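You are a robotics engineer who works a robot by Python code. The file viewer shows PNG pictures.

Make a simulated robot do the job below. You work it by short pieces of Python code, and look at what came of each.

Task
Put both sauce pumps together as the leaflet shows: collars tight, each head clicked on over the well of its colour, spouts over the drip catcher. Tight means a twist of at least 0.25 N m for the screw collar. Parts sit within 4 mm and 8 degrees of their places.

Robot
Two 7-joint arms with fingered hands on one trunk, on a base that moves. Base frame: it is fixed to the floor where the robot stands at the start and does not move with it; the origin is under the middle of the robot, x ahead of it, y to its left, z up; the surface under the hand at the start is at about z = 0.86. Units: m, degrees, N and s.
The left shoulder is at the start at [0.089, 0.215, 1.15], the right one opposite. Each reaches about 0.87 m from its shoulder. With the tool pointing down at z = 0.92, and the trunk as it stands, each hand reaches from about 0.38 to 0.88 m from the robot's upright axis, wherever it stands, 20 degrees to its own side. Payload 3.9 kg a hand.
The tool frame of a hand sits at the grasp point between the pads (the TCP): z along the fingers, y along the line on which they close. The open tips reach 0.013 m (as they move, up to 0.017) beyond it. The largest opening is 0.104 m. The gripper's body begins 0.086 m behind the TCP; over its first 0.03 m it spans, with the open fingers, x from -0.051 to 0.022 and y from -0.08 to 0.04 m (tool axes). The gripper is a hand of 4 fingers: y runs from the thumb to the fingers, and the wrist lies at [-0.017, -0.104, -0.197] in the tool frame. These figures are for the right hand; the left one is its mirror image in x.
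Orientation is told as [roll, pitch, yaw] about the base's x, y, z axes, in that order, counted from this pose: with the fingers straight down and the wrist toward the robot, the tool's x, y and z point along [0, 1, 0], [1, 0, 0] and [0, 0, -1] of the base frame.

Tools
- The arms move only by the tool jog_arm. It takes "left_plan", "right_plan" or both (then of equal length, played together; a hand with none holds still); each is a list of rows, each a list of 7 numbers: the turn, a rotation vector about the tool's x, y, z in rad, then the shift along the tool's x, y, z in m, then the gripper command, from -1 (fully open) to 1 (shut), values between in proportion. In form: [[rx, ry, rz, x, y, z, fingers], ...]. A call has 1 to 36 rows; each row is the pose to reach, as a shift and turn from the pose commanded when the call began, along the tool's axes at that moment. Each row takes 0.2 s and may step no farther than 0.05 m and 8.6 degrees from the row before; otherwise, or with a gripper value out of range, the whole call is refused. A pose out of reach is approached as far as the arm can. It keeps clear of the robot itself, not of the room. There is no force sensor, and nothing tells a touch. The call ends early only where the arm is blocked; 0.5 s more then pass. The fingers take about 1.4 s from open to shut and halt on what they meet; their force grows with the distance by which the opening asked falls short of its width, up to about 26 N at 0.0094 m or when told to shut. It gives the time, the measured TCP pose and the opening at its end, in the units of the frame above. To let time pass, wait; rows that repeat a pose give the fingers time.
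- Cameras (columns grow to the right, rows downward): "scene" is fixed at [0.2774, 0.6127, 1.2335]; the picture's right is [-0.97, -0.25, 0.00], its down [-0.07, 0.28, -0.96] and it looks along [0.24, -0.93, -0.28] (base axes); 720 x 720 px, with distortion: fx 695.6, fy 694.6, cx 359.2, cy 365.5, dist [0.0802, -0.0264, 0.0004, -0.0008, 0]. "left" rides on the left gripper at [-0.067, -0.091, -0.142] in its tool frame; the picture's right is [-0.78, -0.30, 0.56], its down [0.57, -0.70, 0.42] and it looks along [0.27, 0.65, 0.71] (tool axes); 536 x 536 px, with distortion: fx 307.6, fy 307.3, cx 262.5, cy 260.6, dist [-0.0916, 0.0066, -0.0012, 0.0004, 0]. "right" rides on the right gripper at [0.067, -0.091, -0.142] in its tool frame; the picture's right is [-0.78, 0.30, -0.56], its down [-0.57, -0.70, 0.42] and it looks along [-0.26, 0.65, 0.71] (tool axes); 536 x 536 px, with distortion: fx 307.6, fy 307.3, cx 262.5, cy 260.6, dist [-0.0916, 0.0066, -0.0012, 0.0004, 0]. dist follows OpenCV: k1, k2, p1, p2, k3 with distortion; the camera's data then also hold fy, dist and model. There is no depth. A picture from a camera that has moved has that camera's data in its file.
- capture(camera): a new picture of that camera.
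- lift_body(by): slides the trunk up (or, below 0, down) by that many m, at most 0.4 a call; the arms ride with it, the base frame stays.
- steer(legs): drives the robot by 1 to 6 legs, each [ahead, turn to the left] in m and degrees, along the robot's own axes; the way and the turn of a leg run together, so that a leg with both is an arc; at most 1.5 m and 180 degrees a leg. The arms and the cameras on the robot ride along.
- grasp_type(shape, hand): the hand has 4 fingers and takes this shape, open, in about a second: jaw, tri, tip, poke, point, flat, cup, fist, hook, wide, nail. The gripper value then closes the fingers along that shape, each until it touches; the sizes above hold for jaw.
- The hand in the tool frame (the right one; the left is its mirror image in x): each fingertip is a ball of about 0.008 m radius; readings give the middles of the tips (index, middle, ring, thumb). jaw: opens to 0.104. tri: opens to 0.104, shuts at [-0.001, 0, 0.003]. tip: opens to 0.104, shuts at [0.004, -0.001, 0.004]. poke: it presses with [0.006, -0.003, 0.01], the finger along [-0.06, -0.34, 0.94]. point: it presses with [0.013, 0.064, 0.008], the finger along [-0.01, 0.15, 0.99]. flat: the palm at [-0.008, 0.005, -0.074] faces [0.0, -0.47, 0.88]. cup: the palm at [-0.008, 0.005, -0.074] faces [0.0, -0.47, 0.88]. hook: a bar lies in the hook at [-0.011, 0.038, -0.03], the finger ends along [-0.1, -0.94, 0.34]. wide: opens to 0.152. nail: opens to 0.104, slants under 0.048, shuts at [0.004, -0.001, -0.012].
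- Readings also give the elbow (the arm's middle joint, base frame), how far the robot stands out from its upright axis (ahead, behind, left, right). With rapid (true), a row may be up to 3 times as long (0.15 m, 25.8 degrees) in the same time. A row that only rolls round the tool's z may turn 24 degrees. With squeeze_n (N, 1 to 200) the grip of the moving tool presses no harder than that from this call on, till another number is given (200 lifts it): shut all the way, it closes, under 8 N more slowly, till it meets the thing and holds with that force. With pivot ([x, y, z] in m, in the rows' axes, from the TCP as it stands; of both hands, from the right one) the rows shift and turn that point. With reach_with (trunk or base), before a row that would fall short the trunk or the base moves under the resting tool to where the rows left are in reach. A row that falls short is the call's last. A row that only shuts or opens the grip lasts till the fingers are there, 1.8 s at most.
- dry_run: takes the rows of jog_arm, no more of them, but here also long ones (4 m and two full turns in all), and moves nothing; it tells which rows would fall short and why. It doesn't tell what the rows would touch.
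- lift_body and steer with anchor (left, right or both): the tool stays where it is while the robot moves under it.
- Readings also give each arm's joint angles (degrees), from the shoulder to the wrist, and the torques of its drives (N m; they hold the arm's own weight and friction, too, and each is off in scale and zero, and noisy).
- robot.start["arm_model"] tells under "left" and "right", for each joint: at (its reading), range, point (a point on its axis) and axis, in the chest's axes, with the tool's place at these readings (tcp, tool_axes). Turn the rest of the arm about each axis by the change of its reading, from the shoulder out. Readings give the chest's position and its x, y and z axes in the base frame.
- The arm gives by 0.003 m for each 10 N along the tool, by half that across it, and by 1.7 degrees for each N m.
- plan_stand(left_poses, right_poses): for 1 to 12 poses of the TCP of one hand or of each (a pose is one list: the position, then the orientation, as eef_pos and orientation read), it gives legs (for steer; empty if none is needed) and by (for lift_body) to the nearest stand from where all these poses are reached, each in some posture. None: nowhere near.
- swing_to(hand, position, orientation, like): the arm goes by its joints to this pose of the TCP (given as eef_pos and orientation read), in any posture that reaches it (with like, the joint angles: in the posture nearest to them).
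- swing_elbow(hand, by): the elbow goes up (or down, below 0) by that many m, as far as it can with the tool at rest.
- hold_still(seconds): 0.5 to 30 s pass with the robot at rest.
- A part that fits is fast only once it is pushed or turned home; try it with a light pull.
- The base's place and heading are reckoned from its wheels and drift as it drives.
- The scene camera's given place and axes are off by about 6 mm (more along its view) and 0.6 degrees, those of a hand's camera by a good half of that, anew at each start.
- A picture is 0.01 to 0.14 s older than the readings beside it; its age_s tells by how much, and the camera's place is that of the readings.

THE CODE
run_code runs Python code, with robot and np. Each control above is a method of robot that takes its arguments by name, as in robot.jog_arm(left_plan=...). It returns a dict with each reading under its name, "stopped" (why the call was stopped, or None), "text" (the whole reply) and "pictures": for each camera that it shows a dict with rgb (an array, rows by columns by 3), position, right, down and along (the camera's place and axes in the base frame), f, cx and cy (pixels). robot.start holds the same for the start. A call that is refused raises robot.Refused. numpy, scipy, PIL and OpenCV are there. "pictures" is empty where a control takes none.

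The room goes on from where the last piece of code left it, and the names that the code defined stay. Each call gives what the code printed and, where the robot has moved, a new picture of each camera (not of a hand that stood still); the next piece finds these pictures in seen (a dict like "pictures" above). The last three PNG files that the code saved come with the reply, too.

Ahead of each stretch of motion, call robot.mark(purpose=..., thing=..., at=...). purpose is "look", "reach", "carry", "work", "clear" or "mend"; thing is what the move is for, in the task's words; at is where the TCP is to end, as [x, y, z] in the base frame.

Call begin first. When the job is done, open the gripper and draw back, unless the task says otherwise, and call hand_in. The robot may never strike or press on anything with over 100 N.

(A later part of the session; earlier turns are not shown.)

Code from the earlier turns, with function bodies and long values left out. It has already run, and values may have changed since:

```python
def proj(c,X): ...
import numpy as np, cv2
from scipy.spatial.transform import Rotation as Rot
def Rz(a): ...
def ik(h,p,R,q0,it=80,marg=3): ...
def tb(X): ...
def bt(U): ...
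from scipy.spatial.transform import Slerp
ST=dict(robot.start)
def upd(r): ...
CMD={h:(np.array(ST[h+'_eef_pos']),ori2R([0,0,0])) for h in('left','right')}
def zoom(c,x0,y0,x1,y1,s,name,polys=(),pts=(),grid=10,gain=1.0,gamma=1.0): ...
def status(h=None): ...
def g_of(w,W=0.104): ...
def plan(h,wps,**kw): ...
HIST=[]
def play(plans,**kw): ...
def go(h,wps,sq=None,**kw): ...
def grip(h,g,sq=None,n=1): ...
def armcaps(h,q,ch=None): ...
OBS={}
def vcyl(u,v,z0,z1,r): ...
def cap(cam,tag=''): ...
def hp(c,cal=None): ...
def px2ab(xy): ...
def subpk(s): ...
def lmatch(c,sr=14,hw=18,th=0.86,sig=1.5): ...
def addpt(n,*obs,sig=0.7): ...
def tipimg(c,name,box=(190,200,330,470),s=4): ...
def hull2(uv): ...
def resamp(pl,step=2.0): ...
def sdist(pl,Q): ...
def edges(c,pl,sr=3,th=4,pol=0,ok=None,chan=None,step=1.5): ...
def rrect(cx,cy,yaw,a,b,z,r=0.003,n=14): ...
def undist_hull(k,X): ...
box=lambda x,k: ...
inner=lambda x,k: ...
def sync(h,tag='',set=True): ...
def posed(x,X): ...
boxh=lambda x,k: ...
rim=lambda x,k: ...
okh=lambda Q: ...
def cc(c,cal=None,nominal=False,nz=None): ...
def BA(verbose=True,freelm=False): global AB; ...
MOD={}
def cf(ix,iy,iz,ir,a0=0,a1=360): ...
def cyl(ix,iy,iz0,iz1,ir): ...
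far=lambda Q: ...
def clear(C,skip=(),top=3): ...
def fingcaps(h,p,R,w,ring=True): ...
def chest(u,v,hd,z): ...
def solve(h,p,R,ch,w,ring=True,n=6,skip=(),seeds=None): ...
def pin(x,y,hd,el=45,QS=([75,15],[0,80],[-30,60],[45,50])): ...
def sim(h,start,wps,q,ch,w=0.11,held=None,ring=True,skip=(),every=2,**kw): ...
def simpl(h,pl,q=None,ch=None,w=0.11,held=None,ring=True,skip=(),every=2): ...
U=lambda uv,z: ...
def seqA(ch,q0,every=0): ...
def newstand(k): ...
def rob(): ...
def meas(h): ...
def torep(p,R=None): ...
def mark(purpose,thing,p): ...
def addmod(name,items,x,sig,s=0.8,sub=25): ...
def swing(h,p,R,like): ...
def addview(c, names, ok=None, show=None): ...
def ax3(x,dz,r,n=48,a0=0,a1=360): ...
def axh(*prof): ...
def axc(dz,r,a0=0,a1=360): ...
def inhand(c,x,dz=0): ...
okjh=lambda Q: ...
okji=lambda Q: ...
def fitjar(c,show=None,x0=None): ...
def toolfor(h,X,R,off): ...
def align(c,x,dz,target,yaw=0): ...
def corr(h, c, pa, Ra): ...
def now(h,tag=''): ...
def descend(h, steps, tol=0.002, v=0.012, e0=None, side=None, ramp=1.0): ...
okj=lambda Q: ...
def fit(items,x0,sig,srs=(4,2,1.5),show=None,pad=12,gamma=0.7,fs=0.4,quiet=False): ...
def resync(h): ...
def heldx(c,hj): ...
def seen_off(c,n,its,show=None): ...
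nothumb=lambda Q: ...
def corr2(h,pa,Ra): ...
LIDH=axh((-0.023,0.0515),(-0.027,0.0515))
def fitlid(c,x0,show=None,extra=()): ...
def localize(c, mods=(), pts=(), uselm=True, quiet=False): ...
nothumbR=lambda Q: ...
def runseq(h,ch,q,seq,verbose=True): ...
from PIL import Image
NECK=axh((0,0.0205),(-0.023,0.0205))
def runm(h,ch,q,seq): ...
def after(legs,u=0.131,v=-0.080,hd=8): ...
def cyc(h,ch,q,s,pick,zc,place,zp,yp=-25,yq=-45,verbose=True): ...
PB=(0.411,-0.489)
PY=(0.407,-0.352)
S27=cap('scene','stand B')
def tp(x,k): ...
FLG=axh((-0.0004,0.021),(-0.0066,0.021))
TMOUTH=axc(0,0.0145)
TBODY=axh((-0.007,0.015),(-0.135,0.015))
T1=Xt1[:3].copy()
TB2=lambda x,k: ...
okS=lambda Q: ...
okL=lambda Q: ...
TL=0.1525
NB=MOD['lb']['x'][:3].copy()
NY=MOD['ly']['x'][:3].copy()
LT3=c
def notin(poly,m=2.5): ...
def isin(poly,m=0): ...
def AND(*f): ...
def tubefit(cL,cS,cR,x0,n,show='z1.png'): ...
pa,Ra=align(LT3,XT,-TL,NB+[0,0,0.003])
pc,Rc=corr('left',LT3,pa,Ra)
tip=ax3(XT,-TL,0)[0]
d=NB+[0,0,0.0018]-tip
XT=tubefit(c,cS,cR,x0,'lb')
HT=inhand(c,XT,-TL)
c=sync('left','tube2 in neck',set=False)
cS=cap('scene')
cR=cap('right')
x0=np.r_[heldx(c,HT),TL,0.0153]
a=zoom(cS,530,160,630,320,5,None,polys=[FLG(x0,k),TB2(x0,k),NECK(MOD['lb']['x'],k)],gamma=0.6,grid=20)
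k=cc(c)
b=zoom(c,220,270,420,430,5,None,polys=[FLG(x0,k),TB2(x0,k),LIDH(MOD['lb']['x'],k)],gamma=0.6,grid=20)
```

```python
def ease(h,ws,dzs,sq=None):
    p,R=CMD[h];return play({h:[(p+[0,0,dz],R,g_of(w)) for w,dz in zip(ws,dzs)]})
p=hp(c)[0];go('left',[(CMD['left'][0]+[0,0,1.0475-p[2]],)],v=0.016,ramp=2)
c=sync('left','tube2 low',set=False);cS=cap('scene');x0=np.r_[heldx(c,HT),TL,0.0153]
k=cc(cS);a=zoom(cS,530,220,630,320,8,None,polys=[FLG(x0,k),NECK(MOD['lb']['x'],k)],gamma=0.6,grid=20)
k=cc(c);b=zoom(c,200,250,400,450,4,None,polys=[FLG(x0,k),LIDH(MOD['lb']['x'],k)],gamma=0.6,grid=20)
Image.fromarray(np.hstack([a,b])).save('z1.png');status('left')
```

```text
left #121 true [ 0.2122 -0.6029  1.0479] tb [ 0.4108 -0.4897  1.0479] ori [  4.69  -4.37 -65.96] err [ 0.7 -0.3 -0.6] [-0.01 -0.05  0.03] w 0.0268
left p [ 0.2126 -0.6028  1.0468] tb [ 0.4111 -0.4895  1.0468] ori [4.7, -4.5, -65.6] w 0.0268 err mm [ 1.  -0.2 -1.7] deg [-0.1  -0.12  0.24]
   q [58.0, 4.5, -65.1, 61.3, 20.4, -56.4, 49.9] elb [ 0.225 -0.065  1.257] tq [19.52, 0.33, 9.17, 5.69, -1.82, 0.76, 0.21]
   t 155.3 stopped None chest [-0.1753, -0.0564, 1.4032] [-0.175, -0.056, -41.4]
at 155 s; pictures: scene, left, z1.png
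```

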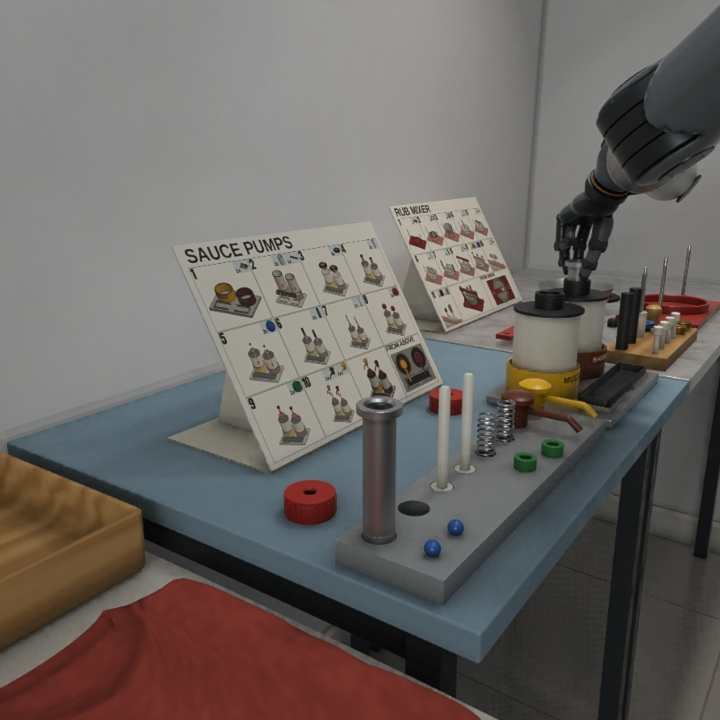

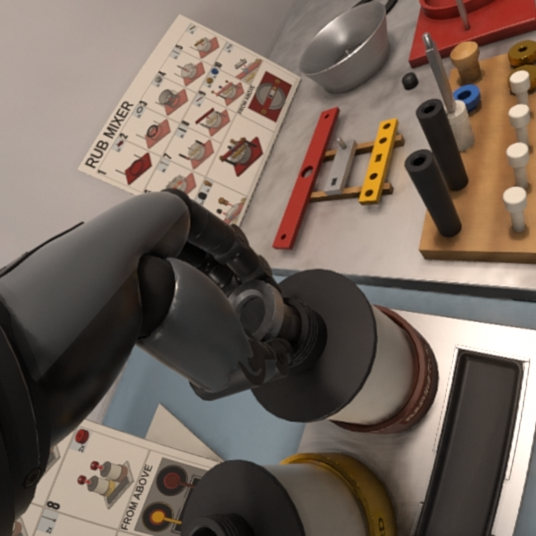

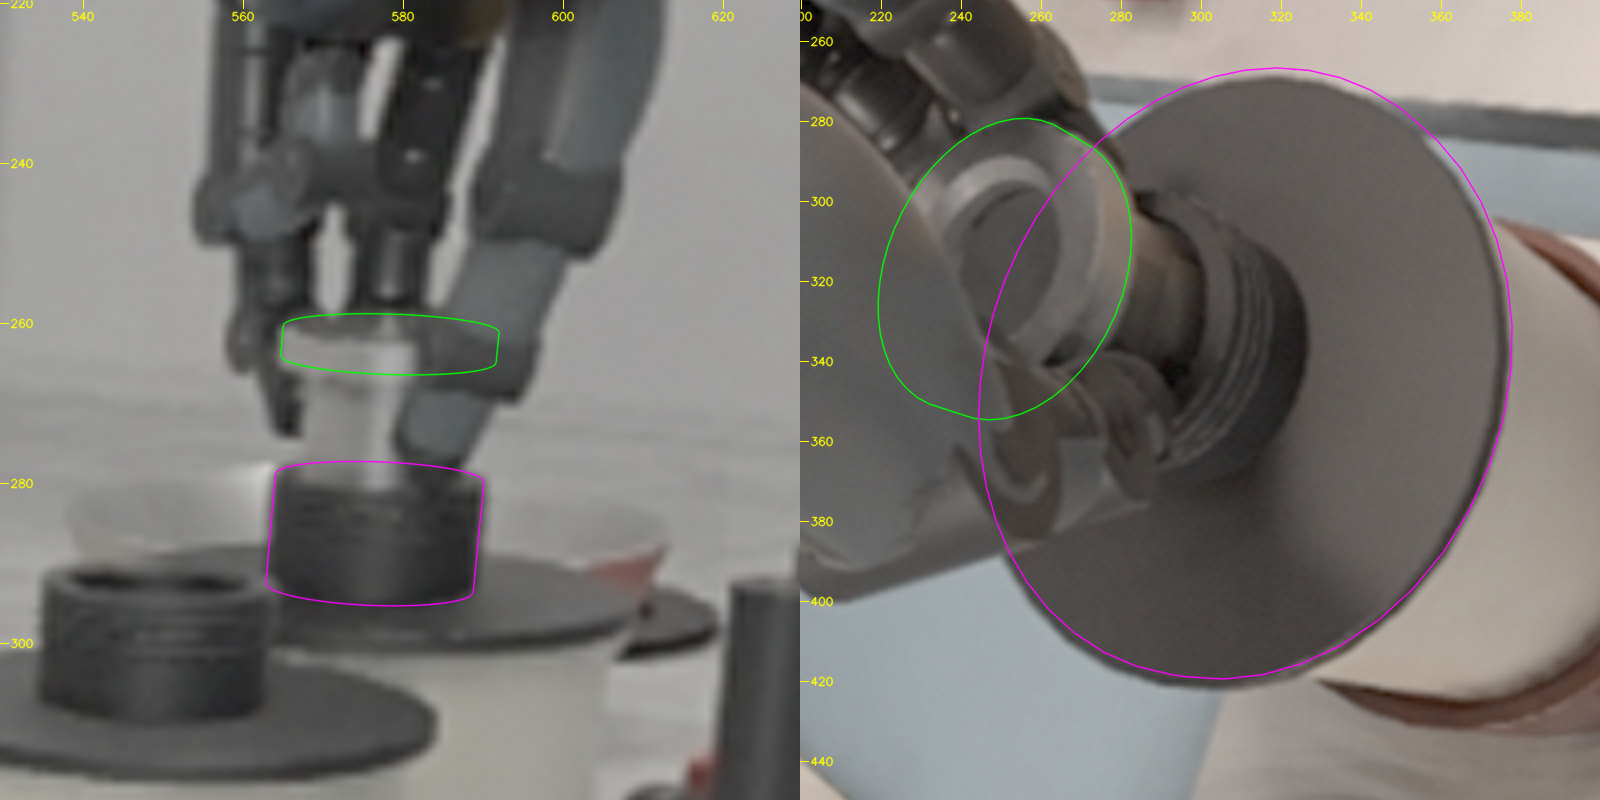

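```python
ease('left',[0.0275,0.031,0.0345,0.038,0.0415,0.046,0.053,0.060],[-0.001,-0.003,-0.005,-0.007,-0.008,-0.008,-0.008,-0.008])
c=sync('left','tube2 released',set=False);cS=cap('scene');XTB=np.r_[NB+[0,0,0.007],0,0]
k=cc(cS);a=zoom(cS,530,220,630,320,8,None,polys=[FLG(XTB,k),NECK(MOD['lb']['x'],k)],gamma=0.6,grid=20)
k=cc(c);b=zoom(c,200,250,400,450,4,None,polys=[FLG(XTB,k),LIDH(MOD['lb']['x'],k)],gamma=0.6,grid=20)
Image.fromarray(np.hstack([a,b])).save('z1.png');status('left');LT5=c
```

```text
left #123 true [ 0.2108 -0.6025  1.04  ] tb [ 0.4093 -0.4898  1.04  ] ori [  4.78  -4.42 -65.88] err [-0.8  0.2 -0.5] [-0.02 -0.16  0.12] w 0.0579
left p [ 0.2117 -0.6021  1.0403] tb [ 0.41   -0.4891  1.0403] ori [4.5, -4.5, -65.8] w 0.0579 err mm [ 0.1  0.5 -0.2] deg [-0.18  0.06  0.03]
   q [57.6, 4.0, -65.5, 60.1, 19.9, -55.4, 50.1] elb [ 0.223 -0.067  1.254] tq [18.75, 0.83, 8.39, 5.0, -1.47, 0.54, 0.21]
   t 157.6 stopped None chest [-0.1753, -0.056, 1.4032] [-0.175, -0.056, -41.4]
at 158 s; pictures: scene, left, z1.png
```

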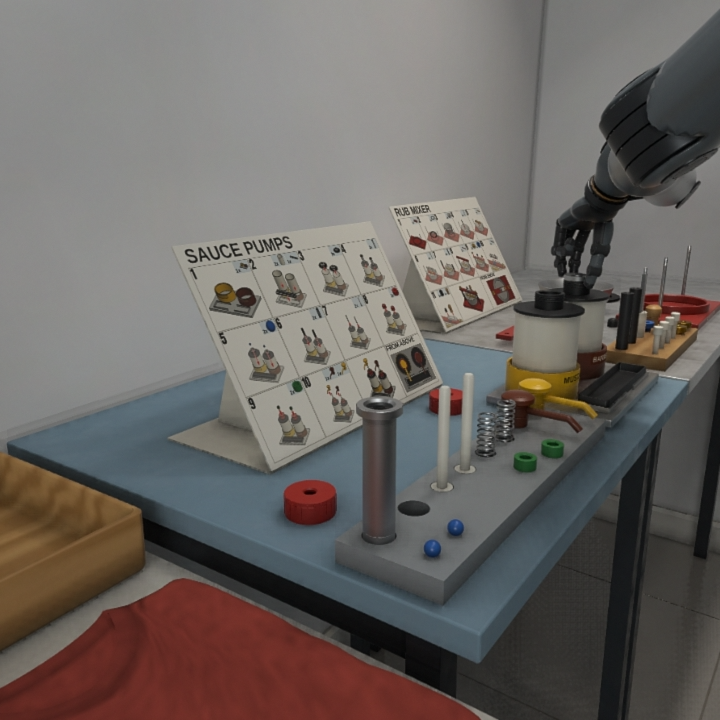

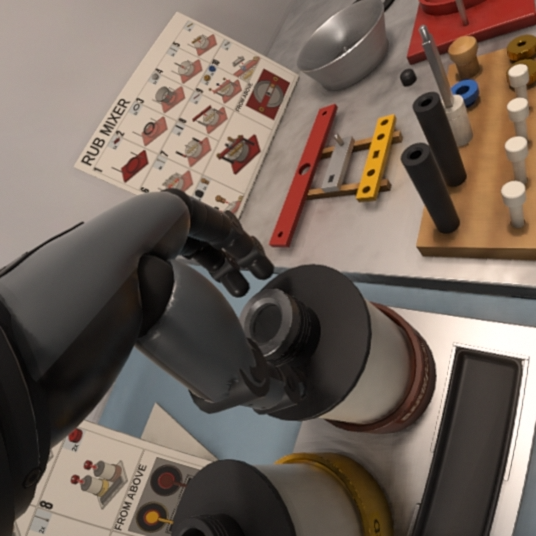

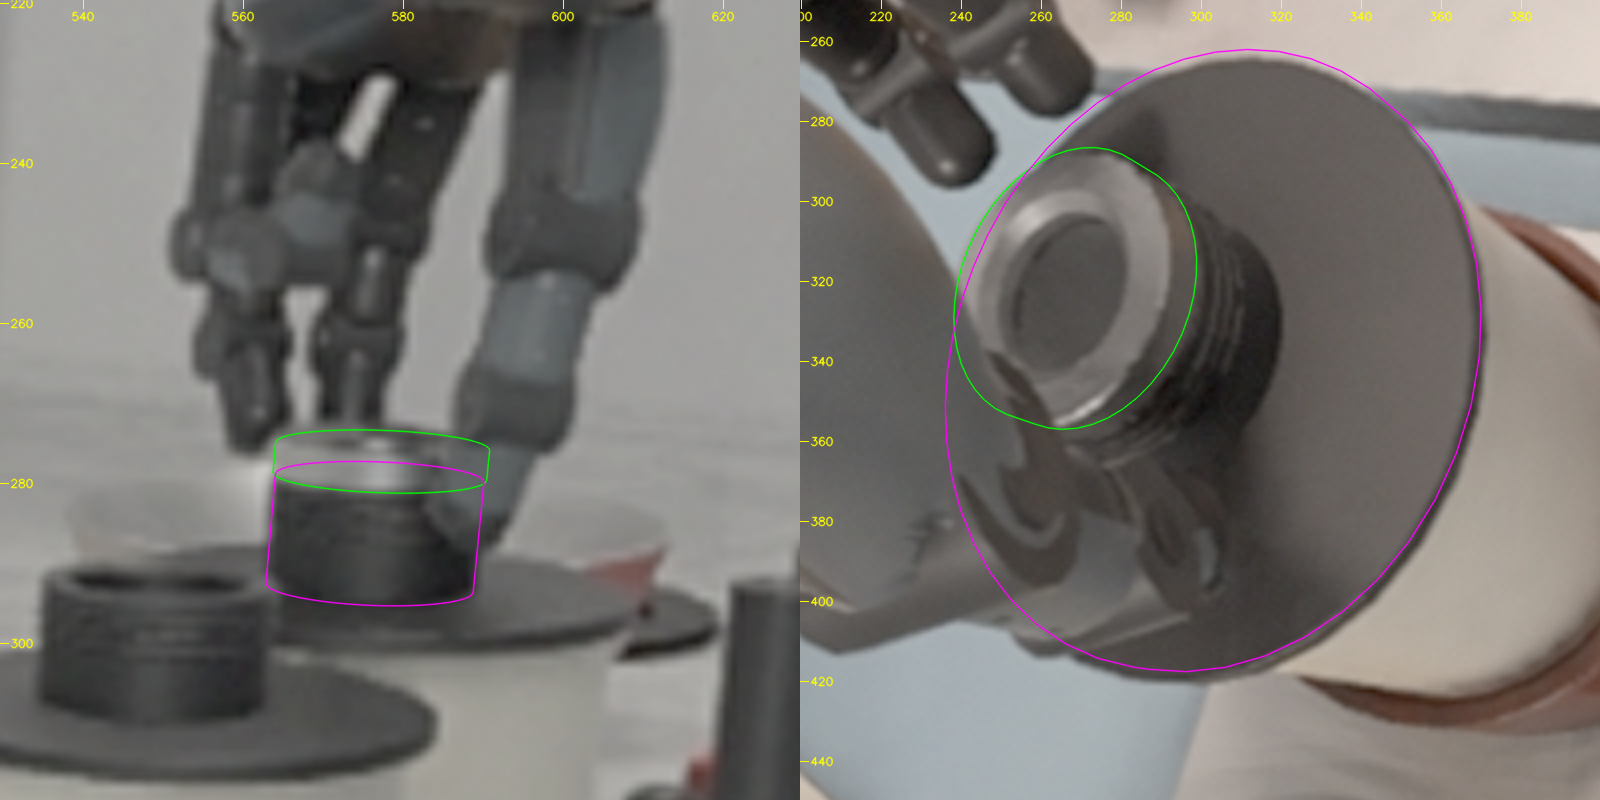

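```python
OBS.pop('tube2');OBS['tubeB']=vcyl(*tb(NB)[:2],1.031,1.038,0.021)
Rg=Rz(20)@CMD['left'][1];TOPH=np.array([0.0028,-0.0008,-0.014])
pg=T1-Rg@TOPH;hov=pg+[0,0,0.04]
p0,R0_=CMD['left']
pl=plan('left',[(p0+[0,0,0.05],),(bt([0.41,-0.33,1.11]),Rz(5)@R0_),(bt([0.39,0.10,1.09]),Rg),(hov+[0,0,0.015],Rg),(hov,Rg)],v=0.047,blend=0.04,ramp=2.5)
q,s=simpl('left',pl,w=0.06,ring=False,every=3)
mark('reach','steel tube',hov)
play({'left':pl})
c=sync('left','over tube1',set=False);lmatch(c);print(len(c['lm']));localize(c);status('left');LT=c
k=cc(LT);zoom(LT,200,250,420,450,4,'z1.png',polys=[f(Xt1,k) for f in(FLG,TMOUTH,TBODY)],gamma=0.7,grid=20);
```

```text
[ 0.41  -0.49   1.049] [ 58.   5. -65.  62.  21. -57.  50.] 0.0001 [ 0.22 -0.07  1.26] [(0.008, 'thumbtip', 'tubeB'), (0.009, 'thumbtip', 'lidB')]
   [ 0.41  -0.418  1.099] [ 52.  19. -60.  87.  20. -69.  50.] 0.0001 [0.24 0.   1.25] [(0.054, 'fing', 'tubeB'), (0.056, 'thumbtip', 'lidY')]
   [ 0.408 -0.284  1.108] [ 38.  38. -54. 112.  19. -74.  50.] 0.0 [0.23 0.12 1.23] [(0.066, 'fing', 'lidY'), (0.077, 'fing', 'lidY')]
   [ 0.402 -0.151  1.102] [ 20.  58. -43. 128.  21. -68.  51.] 0.0001 [0.18 0.24 1.26] [(0.134, 'thumbtip', 'pist2'), (0.14, 'fing', 'lidY')]
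   [ 0.395 -0.017  1.095] [ -8.  81. -23. 135.  24. -50.  56.] 0.0 [0.1  0.33 1.34] [(0.075, 'thumbtip', 'pist2'), (0.083, 'thumbtip', 'pist1')]
   [0.385 0.114 1.082] [-52.  84.  13. 131.  27. -31.  52.] 0.0 [0.02 0.36 1.41] [(0.05, 'thumbtip', 'tube1'), (0.077, 'fing', 'tube1')]
   [0.372 0.17  1.042] [-56.  79.  12. 125.  25. -22.  46.] 0.0 [-0.01  0.36  1.4 ] [(0.014, 'thumbtip', 'tube1'), (0.018, 'fing', 'tube1')]
worst (0.008, 'thumbtip', 'tubeB', 0) emax 0.0001 q [-56.  79.  12. 125.  25. -22.  46.]
left #125 true [0.4074 0.0283 1.0434] tb [0.3714 0.1699 1.0434] ori [  4.53  -4.26 -46.39] err [-0.6  0.1  1. ] [-0.02  0.14 -0.41] w 0.0582
69
  loc #125 [ 0.5  0.9  0.   0.4 -0.5  1.3] lm 69 []
left p [0.4084 0.0293 1.0415] tb [0.372  0.1711 1.0415] ori [4.6, -4.3, -46.1] w 0.0582 err mm [ 0.4  1.1 -0.9] deg [ 0.02  0.06 -0.27]
   q [-55.5, 77.0, 12.0, 125.4, 28.8, -22.9, 40.3] elb [-0.013  0.361  1.388] tq [1.83, 4.64, 10.37, 2.65, -0.94, 0.58, 0.28]
   t 161.8 stopped None chest [-0.175, -0.0559, 1.4024] [-0.175, -0.056, -41.4]
at 162 s; pictures: scene, left, z1.png
```

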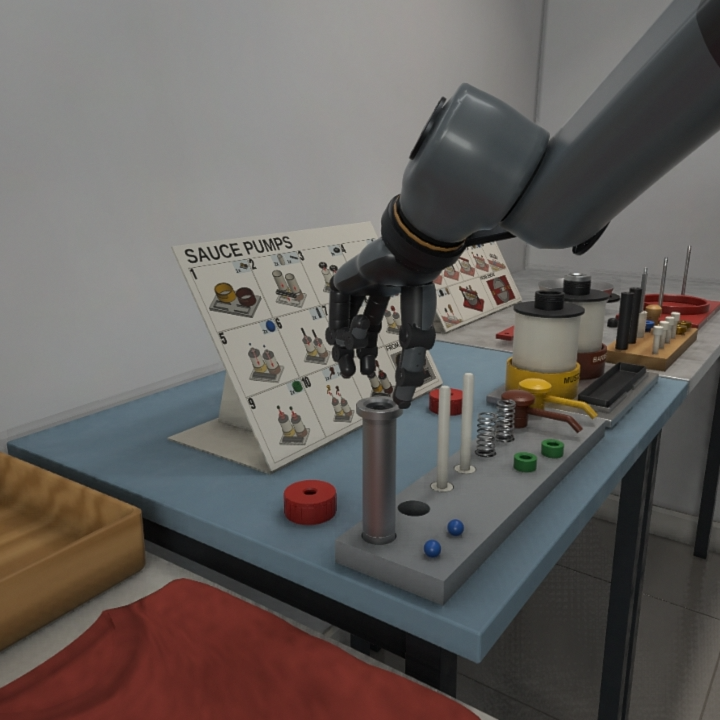

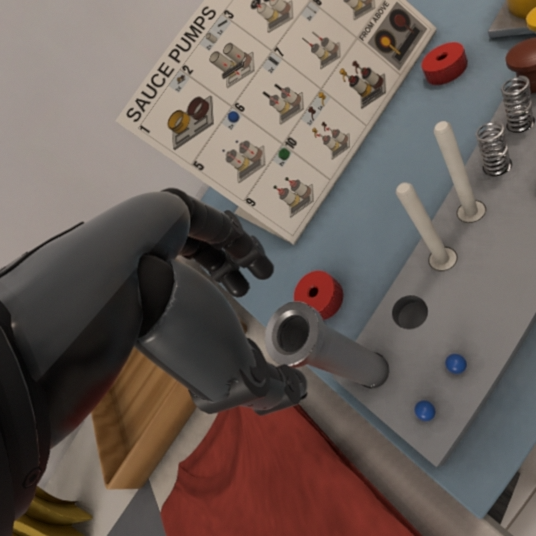

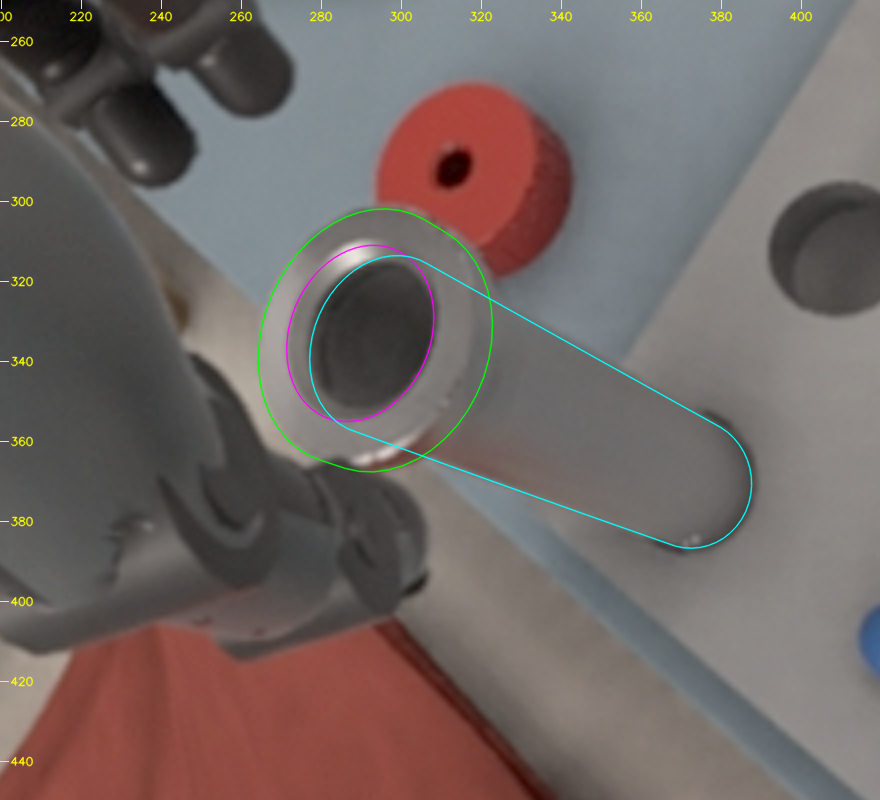

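```python
ch=rob();q=np.array(ST['left_joint angles']);s=CMD['left']
SEQ=[((0.371,0.171,1.003),1.2,PY,1.04,-25),((0.313,0.127,0.897),1.07,PB,1.05,-25),((0.313,0.172,0.897),1.07,PY,1.05,-25),
        ((0.37,-0.115,0.93),1.11,PB,1.05,-45),((0.37,-0.06,0.93),1.11,PY,1.05,-45),((0.37,0.047,0.99),1.17,PB,1.1,-30),((0.37,-0.008,0.99),1.17,PY,1.1,-30)]
for pick,zc,pl_,zp,yp in SEQ:q,s=cyc('left',ch,q,s,pick,zc,pl_,zp,yp)
print()
q,e=ik('left',ch[1].T@(CMD['left'][0]-ch[0]),ch[1].T@CMD['left'][1],[-15,0,25,125,25,-80,-25]);print(np.round(q),e,tb(armcaps('left',q,ch)[1][1]));s=CMD['left']
for pick,zc,pl_,zp,yp in SEQ:q,s=cyc('left',ch,q,s,pick,zc,pl_,zp,yp)
```

```text
([-48, 84, 1, 119, 35, -19, 42], np.float64(0.0001)) ([-63, 144, 44, 129, 31, -25, 96], np.float64(0.2007)) [0.21 0.18 1.54]
    ([-36, 61, -18, 113, 10, -22, 44], np.float64(0.1703)) ([61, 5, -64, 60, 31, -56, 47], np.float64(0.0002)) [ 0.24 -0.07  1.28]
    ([-41, 56, -8, 112, 30, -23, 20], np.float64(0.0002)) ([42, 27, -56, 94, 25, -65, 43], np.float64(0.0002)) [0.24 0.06 1.23]
    ([6, 53, -46, 111, 19, -43, 35], np.float64(0.0002)) ([60, 4, -63, 59, 30, -57, 46], np.float64(0.0001)) [ 0.23 -0.07  1.28]
    ([1, 62, -44, 114, 23, -36, 34], np.float64(0.0002)) ([45, 30, -60, 95, 27, -63, 47], np.float64(0.0002)) [0.25 0.07 1.25]
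    ([-18, 82, -28, 124, 19, -31, 57], np.float64(0.0001)) ([-63, 144, 55, 129, 42, -25, 91], np.float64(0.2756)) [0.21 0.18 1.55]
    ([-63, 144, 8, 116, -37, -20, 163], np.float64(0.251)) ([-63, 144, 51, 129, 43, -28, 87], np.float64(0.1671)) [0.21 0.18 1.54]

[-16.   4.  31. 129.  31. -79. -31.] 0.00011141739573302192 [-0.0511  0.1184  1.12  ]
    ([-15, 5, 31, 121, 32, -80, -30], np.float64(0.0001)) ([27, 6, -35, 89, 8, -71, 21], np.float64(0.0002)) [0.15 0.   1.16]
    ([-24, -8, 24, 117, 26, -64, -40], np.float64(0.0002)) ([47, -20, -19, 51, -7, -61, 19], np.float64(0.0002)) [ 0.13 -0.14  1.23]
    ([-23, -3, 29, 114, 33, -65, -43], np.float64(0.0002)) ([22, -13, -19, 87, -6, -74, 4], np.float64(0.0001)) [ 0.09 -0.07  1.16]
    ([-10, -2, -7, 109, 11, -65, -23], np.float64(0.0002)) ([47, -19, -21, 51, -5, -61, 20], np.float64(0.0001)) [ 0.14 -0.13  1.23]
    ([-12, 1, -1, 112, 18, -67, -28], np.float64(0.0002)) ([23, -9, -22, 87, -3, -74, 7], np.float64(0.0001)) [ 0.1  -0.05  1.16]
    ([-17, 3, 10, 124, 20, -74, -21], np.float64(0.0001)) ([51, -12, -31, 59, 6, -69, 25], np.float64(0.0002)) [ 0.17 -0.12  1.24]
    ([-18, 14, -4, 124, 16, -68, -3], np.float64(0.0002)) ([31, 6, -33, 95, 11, -80, 21], np.float64(0.0002)) [ 0.17 -0.01  1.18]
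at 162 s; pictures: none, as the robot has not moved
```

```python
mark('reach','steel tube',pg)
r=upd(robot.swing_elbow(hand='left',by=-0.27));HIST.append({k:v for k,v in r.items() if k!='pictures'});print(r['stopped'])
c=sync('left','over tube1',set=False);lmatch(c);localize(c);status('left');LT=c
its=[(LT,FLG,dict(ok=lambda Q:(Q[:,1]<345)&(Q[:,0]<300))),(S27,FLG,dict(ok=lambda Q:(Q[:,0]<360)|((Q[:,0]>398)&(Q[:,1]<401)))),(S27,TBODY,dict(ok=lambda Q:(Q[:,1]>425)&(Q[:,1]<490))),(LT,TBODY,dict(ok=lambda Q:(Q[:,0]>335)&(Q[:,0]<360),th=2))]
Xt1=fit(its,Xt1,[.002,.002,.001,.003,.003],srs=(2,1.5),show='z1.png');print(tb(Xt1[:3]),tb(T1))
```

```text
None
left #126 true [0.4068 0.0291 1.0418] tb [0.3706 0.1704 1.0418] ori [  4.46  -4.25 -45.88] err [-1.1  1.  -0.6] [-0.06  0.2   0.09] w 0.0582
  loc #126 [ 0.7  0.2  0.9 -0.3 -2.2  0.7] lm 67 []
left p [0.4081 0.0294 1.0413] tb [0.3717 0.1711 1.0413] ori [4.5, -4.3, -45.6] w 0.0582 err mm [ 0.1  1.2 -1.1] deg [-0.05  0.13  0.23]
   q [-16.4, 4.2, 30.7, 128.5, 31.0, -78.7, -30.9] elb [-0.047  0.125  1.122] tq [3.53, 4.47, 1.61, 9.34, -0.5, 0.72, 0.2]
   t 164.2 stopped None chest [-0.1752, -0.056, 1.4027] [-0.175, -0.056, -41.4]
fit [ 0.4078  0.0304  1.0161 -0.0032  0.005 ] sd [0.1 0.1 0.1 1.4 1.6] [(126, 38, 0.07, -0.04), (100, 13, 0.12, 0.12), (100, 84, 0.31, 0.31), (126, 34, 0.37, 0.37)]
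[0.3711 0.172  1.0161] [0.371  0.1722 1.0165]
at 164 s; pictures: scene, z1.png
```

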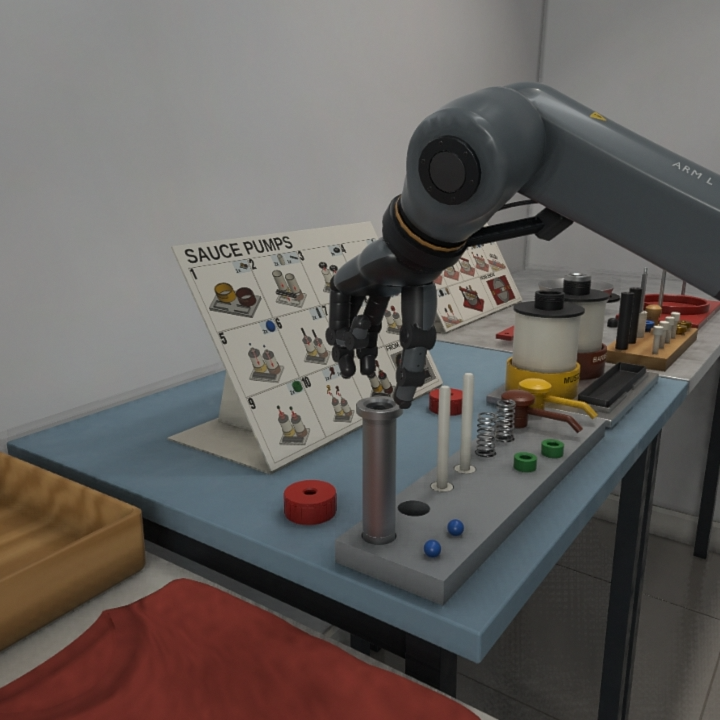

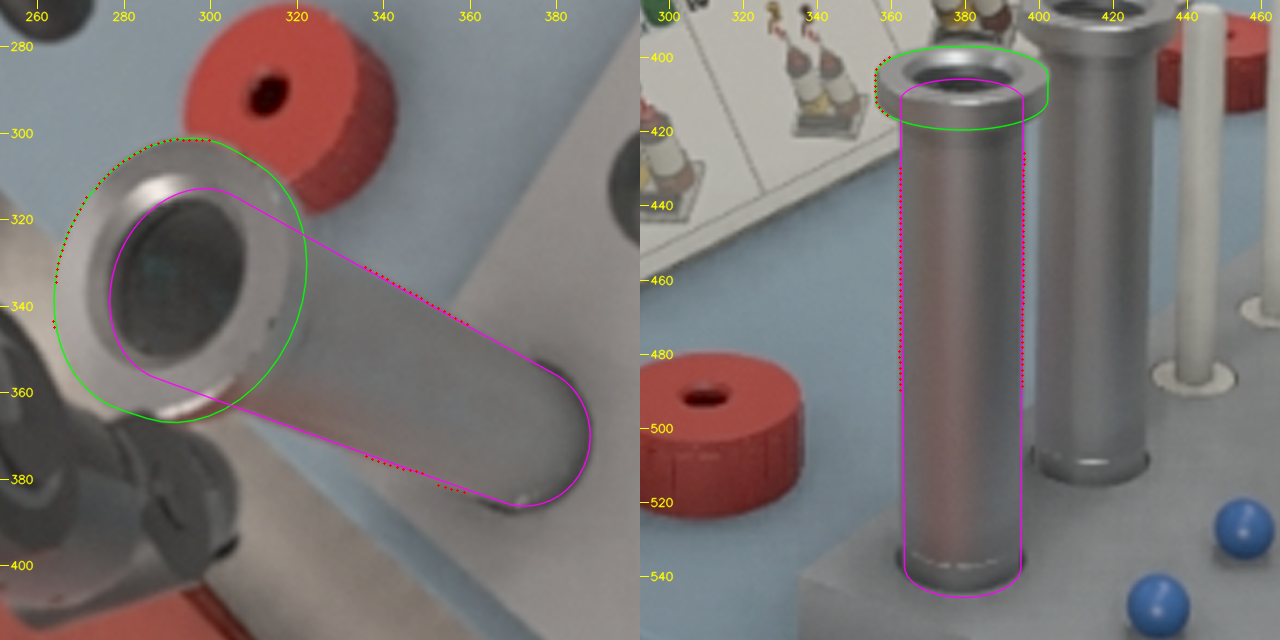

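```python
def corrh(h,c,pa,Ra,k=0.5):
    pc,Rc=corr(h,c,pa,Ra);return pa+k*(pc-pa),Slerp([0,1],Rot.from_matrix([Ra,Rc]))(k).as_matrix()
pg=Xt1[:3]-Rg@TOPH;pc,Rc=corrh('left',LT,pg,Rg)
go('left',[(pc,Rc)],v=0.025)
grip('left',1,sq=11);print(ST['left_width'])
mark('carry','steel tube',NY+[0,0,0.01])
go('left',[(CMD['left'][0]+[0,0,0.05],)],v=0.015,ramp=1.5)
c=sync('left','tube1 lifted',set=False);LT2=c;S29=cap('scene','tube1 lifted');lmatch(c);localize(c)
x0=np.r_[heldx(c,HT),TL,0.0153]
yb=proj(cc(S29),ax3(x0,-0.04,0)[0])[1]
its=[(S29,TB2,dict(ok=lambda Q:Q[:,1]>yb,th=2)),(LT2,TB2,dict(ok=okL,th=2)),(LT2,FLG,dict(ok=lambda Q:(Q[:,1]<300)&(Q[:,0]<270)))]
XT=fit(its,x0,[.003,.003,.003,.05,.05,0,0],srs=(6,4,2,1.5),show='z1.png');print(tb(XT[:3]),np.degrees(XT[3:5]))
HT=inhand(LT2,XT,-TL)
```

```text
0.0237
left #127 true [0.4079 0.0281 1.0526] tb [0.3719 0.1698 1.0526] ori [  4.55  -4.32 -45.81] err [-0.2  0.8  0.7] [-0.09  0.12  0.23] w 0.0246
  loc #127 [ 0.4  0.   0.2 -0.  -0.7  0.4] lm 70 []
fit [ 0.4095  0.0301  1.0675 -0.0079  0.0063  0.1525  0.0153] sd [0.1 0.1 0.1 0.8 1.3] [(128, 172, 0.09, 0.04), (127, 119, 0.17, 0.14), (127, 35, 0.14, 0.06)]
[0.3727 0.1723 1.0675] [-0.4529  0.3608]
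  in hand: top [  3.4   0.5 -14.5] tilt deg (tool x,y) [-5.13 -4.27] ref [-10.3 -10.9 137. ]
at 169 s; pictures: scene, left, z1.png
```

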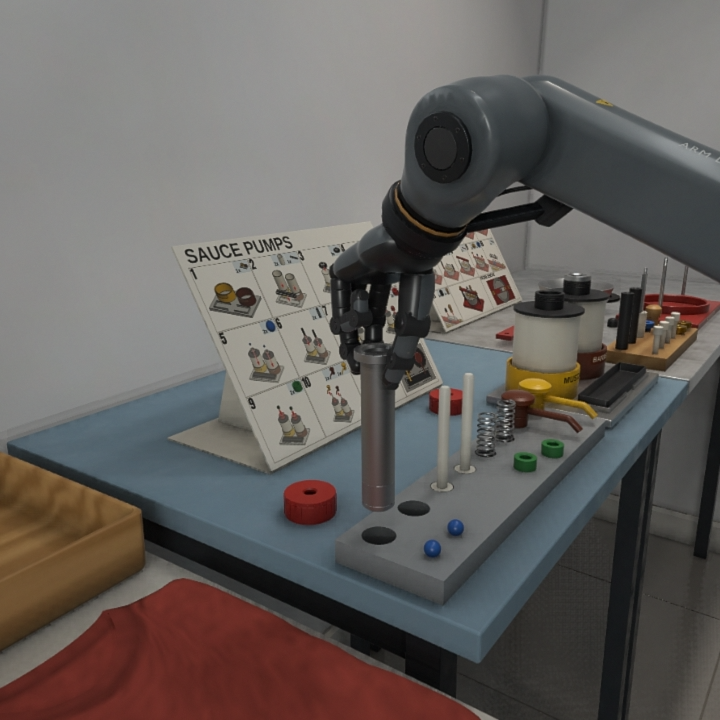

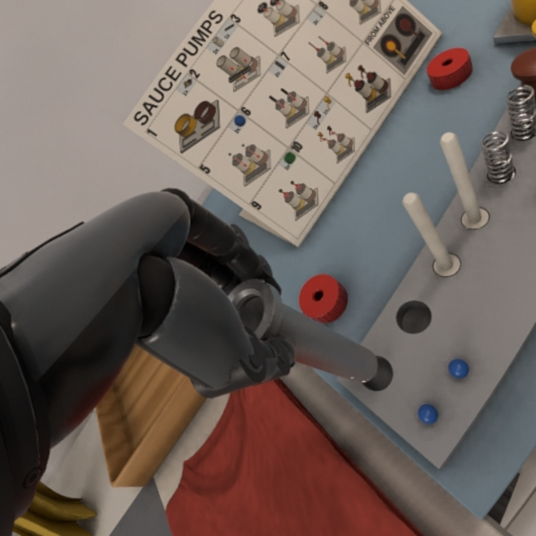

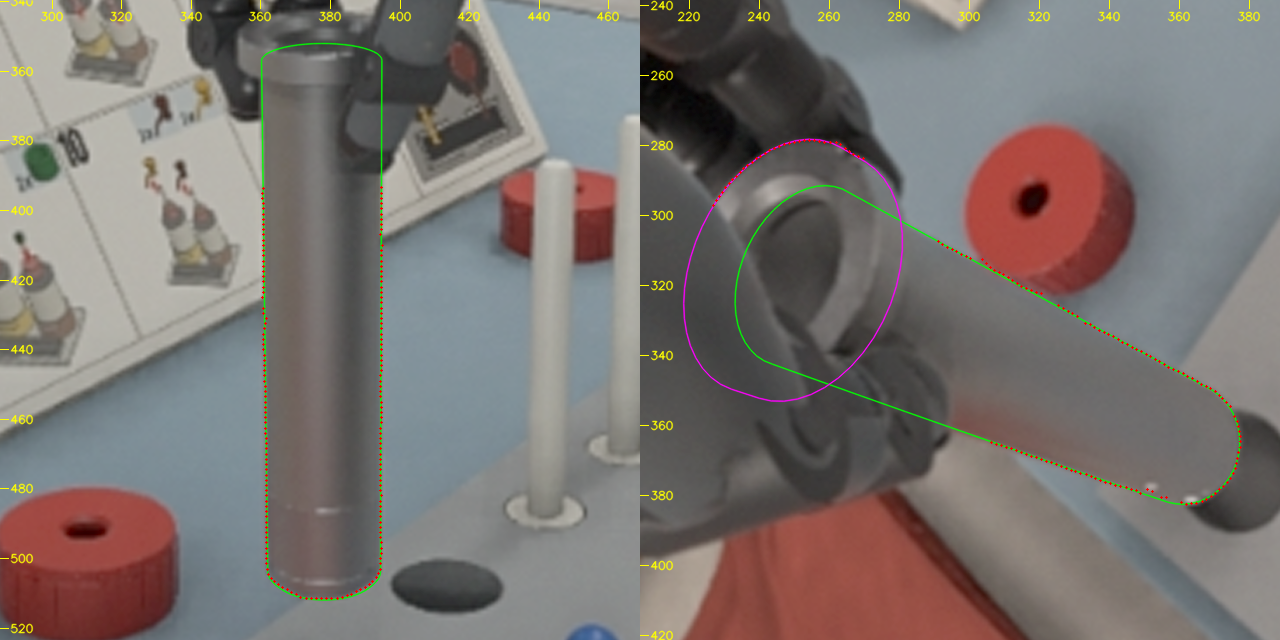

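```python
def tail(pl,p,R,g=None,n=4):
    p0,R0,g0=pl[-1];g=g0 if g is None else g;sl=Slerp([0,1],Rot.from_matrix([R0,R]))
    return list(pl)+[(p0+(p-p0)*f,sl(f).as_matrix(),g0+(g-g0)*f) for f in 1-(1-np.arange(1,n+1)/n)**1.6]
OBS.pop('tube1')
pa,Ra=align(LT2,XT,-TL,NY+[0,0,0.004],yaw=-15)
p0,R0_=CMD['left'];Rm=Slerp([0,1],Rot.from_matrix([R0_,Ra]))(0.35).as_matrix()
pl=plan('left',[(p0+bt([0.01,-0.02,0.08]),),(bt([0.405,0.04,1.195]),Rm),(pa+bt([0,0.03,0.022]),Ra),(pa+[0,0,0.012],Ra)],v=0.038,blend=0.05,ramp=2.5)
pl=tail(pl,pa,Ra)
q,s=simpl('left',pl,w=0.03,ring=False,every=3,held=(0.03,0.125,0.016))
play({'left':pl})
c=sync('left','tube1 over neck',set=False);cS=cap('scene');cR=cap('right');x0=np.r_[heldx(c,HT),TL,0.0153];status('left')
XT=tubefit(c,cS,None,x0,'ly');HT=inhand(c,XT,-TL);LT4=c
```

```text
[0.373 0.167 1.059] [-23.  15.  26. 131.  36. -74. -21.] 0.0001 [-0.06  0.18  1.14] [(0.1, 'held', 'pist1'), (0.101, 'fing', 'pist1')]
   [0.386 0.13  1.138] [-15.  21.  25. 138.  35. -86. -11.] 0.0 [-0.02  0.19  1.14] [(0.064, 'held', 'pist1'), (0.121, 'held', 'pist2')]
   [0.403 0.038 1.188] [ -3.  25.  13. 140.  30. -95.   1.] 0.0 [0.05 0.18 1.14] [(0.048, 'held', 'pist1'), (0.063, 'held', 'pist2')]
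   [ 0.405 -0.071  1.195] [  8.  25.  -6. 136.  20. -96.  11.] 0.0 [0.1  0.15 1.15] [(0.074, 'held', 'pist2'), (0.116, 'held', 'pist1')]
   [ 0.406 -0.181  1.195] [ 20.  21. -21. 127.  13. -96.  20.] 0.0 [0.15 0.1  1.16] [(0.115, 'held', 'heads'), (0.118, 'held', 'lidY')]
   [ 0.406 -0.292  1.194] [ 32.  13. -31. 112.   9. -93.  26.] 0.0 [0.18 0.03 1.18] [(0.038, 'held', 'lidY'), (0.049, 'held', 'jarY')]
   [ 0.406 -0.354  1.185] [ 39.   8. -36. 101.   7. -89.  29.] 0.0001 [ 0.19 -0.01  1.19] [(0.016, 'held', 'lidY'), (0.053, 'held', 'jarY')]
   [ 0.406 -0.354  1.174] [ 38.   8. -36. 100.   7. -88.  29.] 0.0 [ 0.19 -0.01  1.19] [(0.007, 'held', 'lidY'), (0.046, 'held', 'jarY')]
   [ 0.406 -0.354  1.173] [ 37.   8. -36. 100.   7. -88.  29.] 0.0 [ 0.18 -0.01  1.19] [(0.006, 'held', 'lidY'), (0.045, 'held', 'jarY')]
worst (0.006, 'held', 'lidY', 22) emax 0.0001 q [ 37.   8. -36. 100.   7. -88.  29.]
left #129 true [ 0.2556 -0.4741  1.1711] tb [ 0.4061 -0.3538  1.1711] ori [  4.89  -4.04 -60.81] err [ 0.1  0.6 -1.6] [0.08 0.35 0.01] w 0.0246
left p [ 0.2568 -0.4748  1.1725] tb [ 0.4075 -0.3541  1.1725] ori [5.0, -4.1, -60.6] w 0.0246 err mm [ 1.3 -0.1 -0.3] deg [0.1  0.21 0.08]
   q [39.6, 13.2, -39.6, 101.2, 10.9, -86.9, 33.8] elb [0.206 0.014 1.199] tq [16.42, -0.1, 6.8, 7.6, -1.64, 0.96, 0.28]
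   t 173.8 stopped None chest [-0.1751, -0.056, 1.4028] [-0.1751, -0.056, -41.4]
  loc #129 [ 0.5 -0.4 -0.3  1.  -4.5  1. ] lm 47 [('ly', 190, 0.13)]
fit [ 0.2572 -0.4724  1.1865 -0.0046  0.0066  0.1525  0.0153] sd [0.2 0.1 0.1 1.  1.5] [(129, 127, 0.13, 0.06), (129, 30, 0.13, 0.01), (130, 96, 0.16, -0.01)]
tip - neck (u,v,z) mm [-0.8 -0.3  3.1] axis tilt (u,v) deg [0.26 0.38]
  in hand: top [  3.2  -0.3 -15.4] tilt deg (tool x,y) [-5.58 -4.06] ref [-11.7 -11.1 136. ]
at 174 s; pictures: scene, left, z1.png
```

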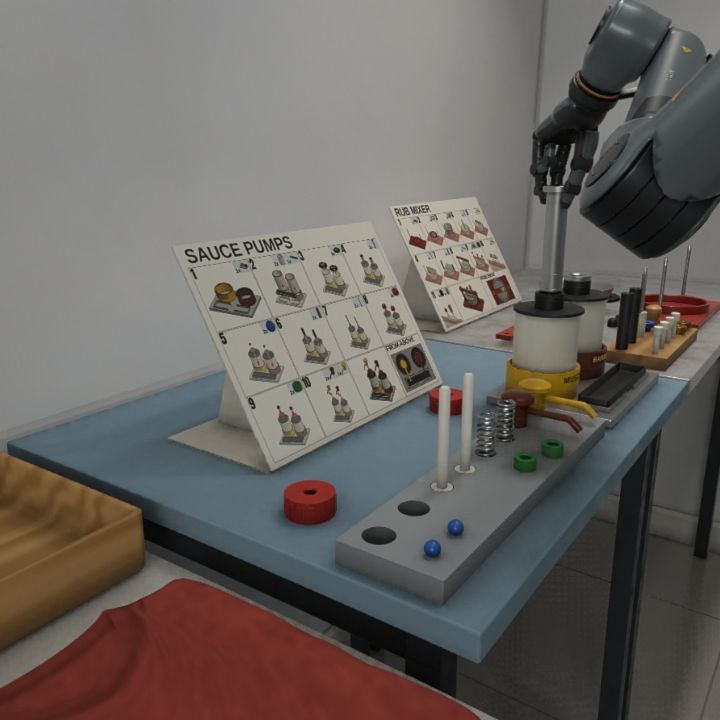

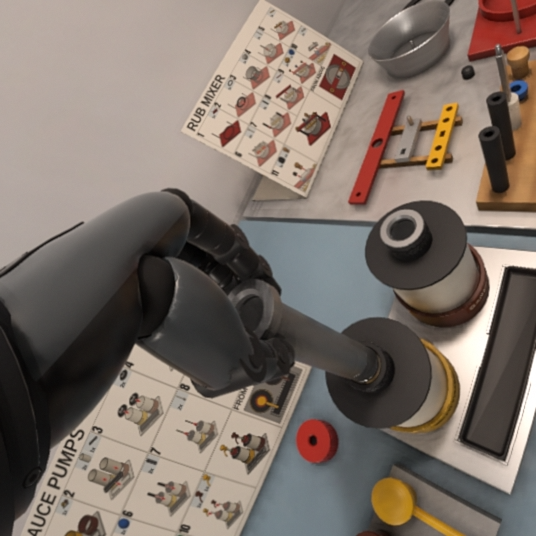

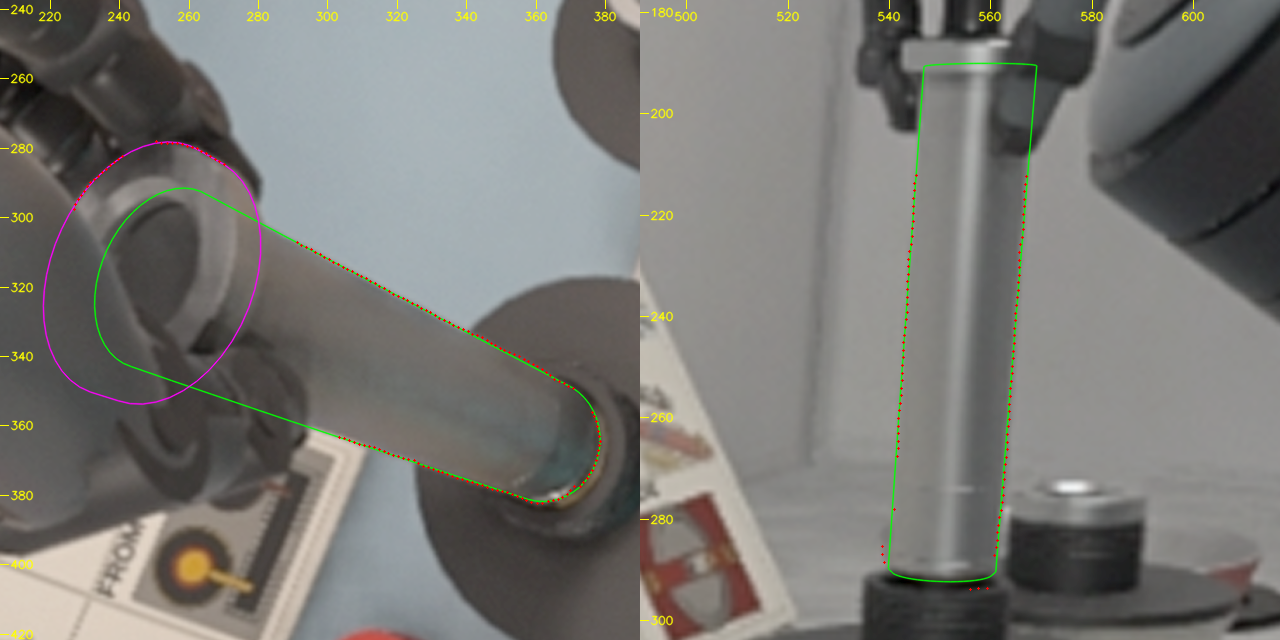

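```python
d=bt([0.0005,0.0002,0])
go('left',[(CMD['left'][0]+d+[0,0,-0.001],),(CMD['left'][0]+d+[0,0,-0.012],)],v=0.0035,ramp=1,blend=0.001)
c=sync('left','tube1 in neck',set=False);cS=cap('scene');x0=np.r_[heldx(c,HT),TL,0.0153]
yb=proj(cc(cS),ax3(x0,-0.035,0)[0])[1]
x=fit([(c,TB2,dict(ok=lambda Q:(((Q[:,0]>290)&(Q[:,1]<345))|(Q[:,0]>303))&(Q[:,0]<350),th=2)),(c,FLG,dict(ok=lambda Q:(Q[:,1]<300)&(Q[:,0]<270))),(cS,TB2,dict(ok=lambda Q:(Q[:,1]>yb)&(Q[:,1]<280),pol=1))],x0,[.003,.003,.005,.03,.03,0,0],srs=(6,3,1.5),show='z1.png')
h2=inhand(c,x,-TL);slip=np.linalg.norm(h2[0]-HT[0]);print(slip,ST['left_width'])
if slip<0.0025:
    go('left',[(CMD['left'][0]+[0,0,1.0465-hp(c)[0][2]],)],v=0.016,ramp=2)
    c=sync('left','tube1 low',set=False)
    ease('left',[0.0255,0.029,0.0325,0.036,0.040,0.045,0.052,0.058],[-0.0005,-0.002,-0.004,-0.006,-0.007,-0.007,-0.007,-0.007])
    c=sync('left','tube1 released',set=False);status('left')
```

```text
left #132 true [ 0.256  -0.4747  1.1614] tb [ 0.4067 -0.3542  1.1614] ori [  4.93  -4.08 -60.89] err [-0.  -0.   0.6] [ 0.06  0.29 -0.07] w 0.0246
fit [ 0.2576 -0.4732  1.1763  0.0033  0.0073  0.1525  0.0153] sd [0.2 0.1 0.2 1.8 3.1] [(132, 78, 0.17, 0.16), (132, 27, 0.23, 0.01), (133, 76, 0.08, -0.04)]
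  in hand: top [  3.4   0.5 -14.6] tilt deg (tool x,y) [-5.19 -4.44] ref [-10.4 -11.3 136.8]
0.0011356489603888253 0.0246
left #134 true [ 0.2571 -0.4747  1.0463] tb [ 0.4077 -0.3539  1.0463] ori [  5.    -4.02 -60.79] err [ 1.  -0.1  0.4] [0.14 0.26 0.04] w 0.0243
left #135 true [ 0.2564 -0.4741  1.0381] tb [ 0.4068 -0.3535  1.0381] ori [  4.93  -3.96 -60.83] err [ 0.4  0.6 -0.8] [ 0.17  0.34 -0.01] w 0.056
left p [ 0.256  -0.4748  1.037 ] tb [ 0.4067 -0.3544  1.037 ] ori [5.0, -4.1, -60.6] w 0.056 err mm [-0.1 -0.2 -1.9] deg [0.1  0.21 0.08]
   q [30.4, 13.1, -46.3, 90.3, 3.2, -68.7, 37.0] elb [0.169 0.036 1.166] tq [15.44, -0.68, 6.21, 7.7, -1.42, 0.67, 0.14]
   t 179.7 stopped None chest [-0.1753, -0.056, 1.4028] [-0.1751, -0.056, -41.4]
at 180 s; pictures: scene, left, z1.png
```

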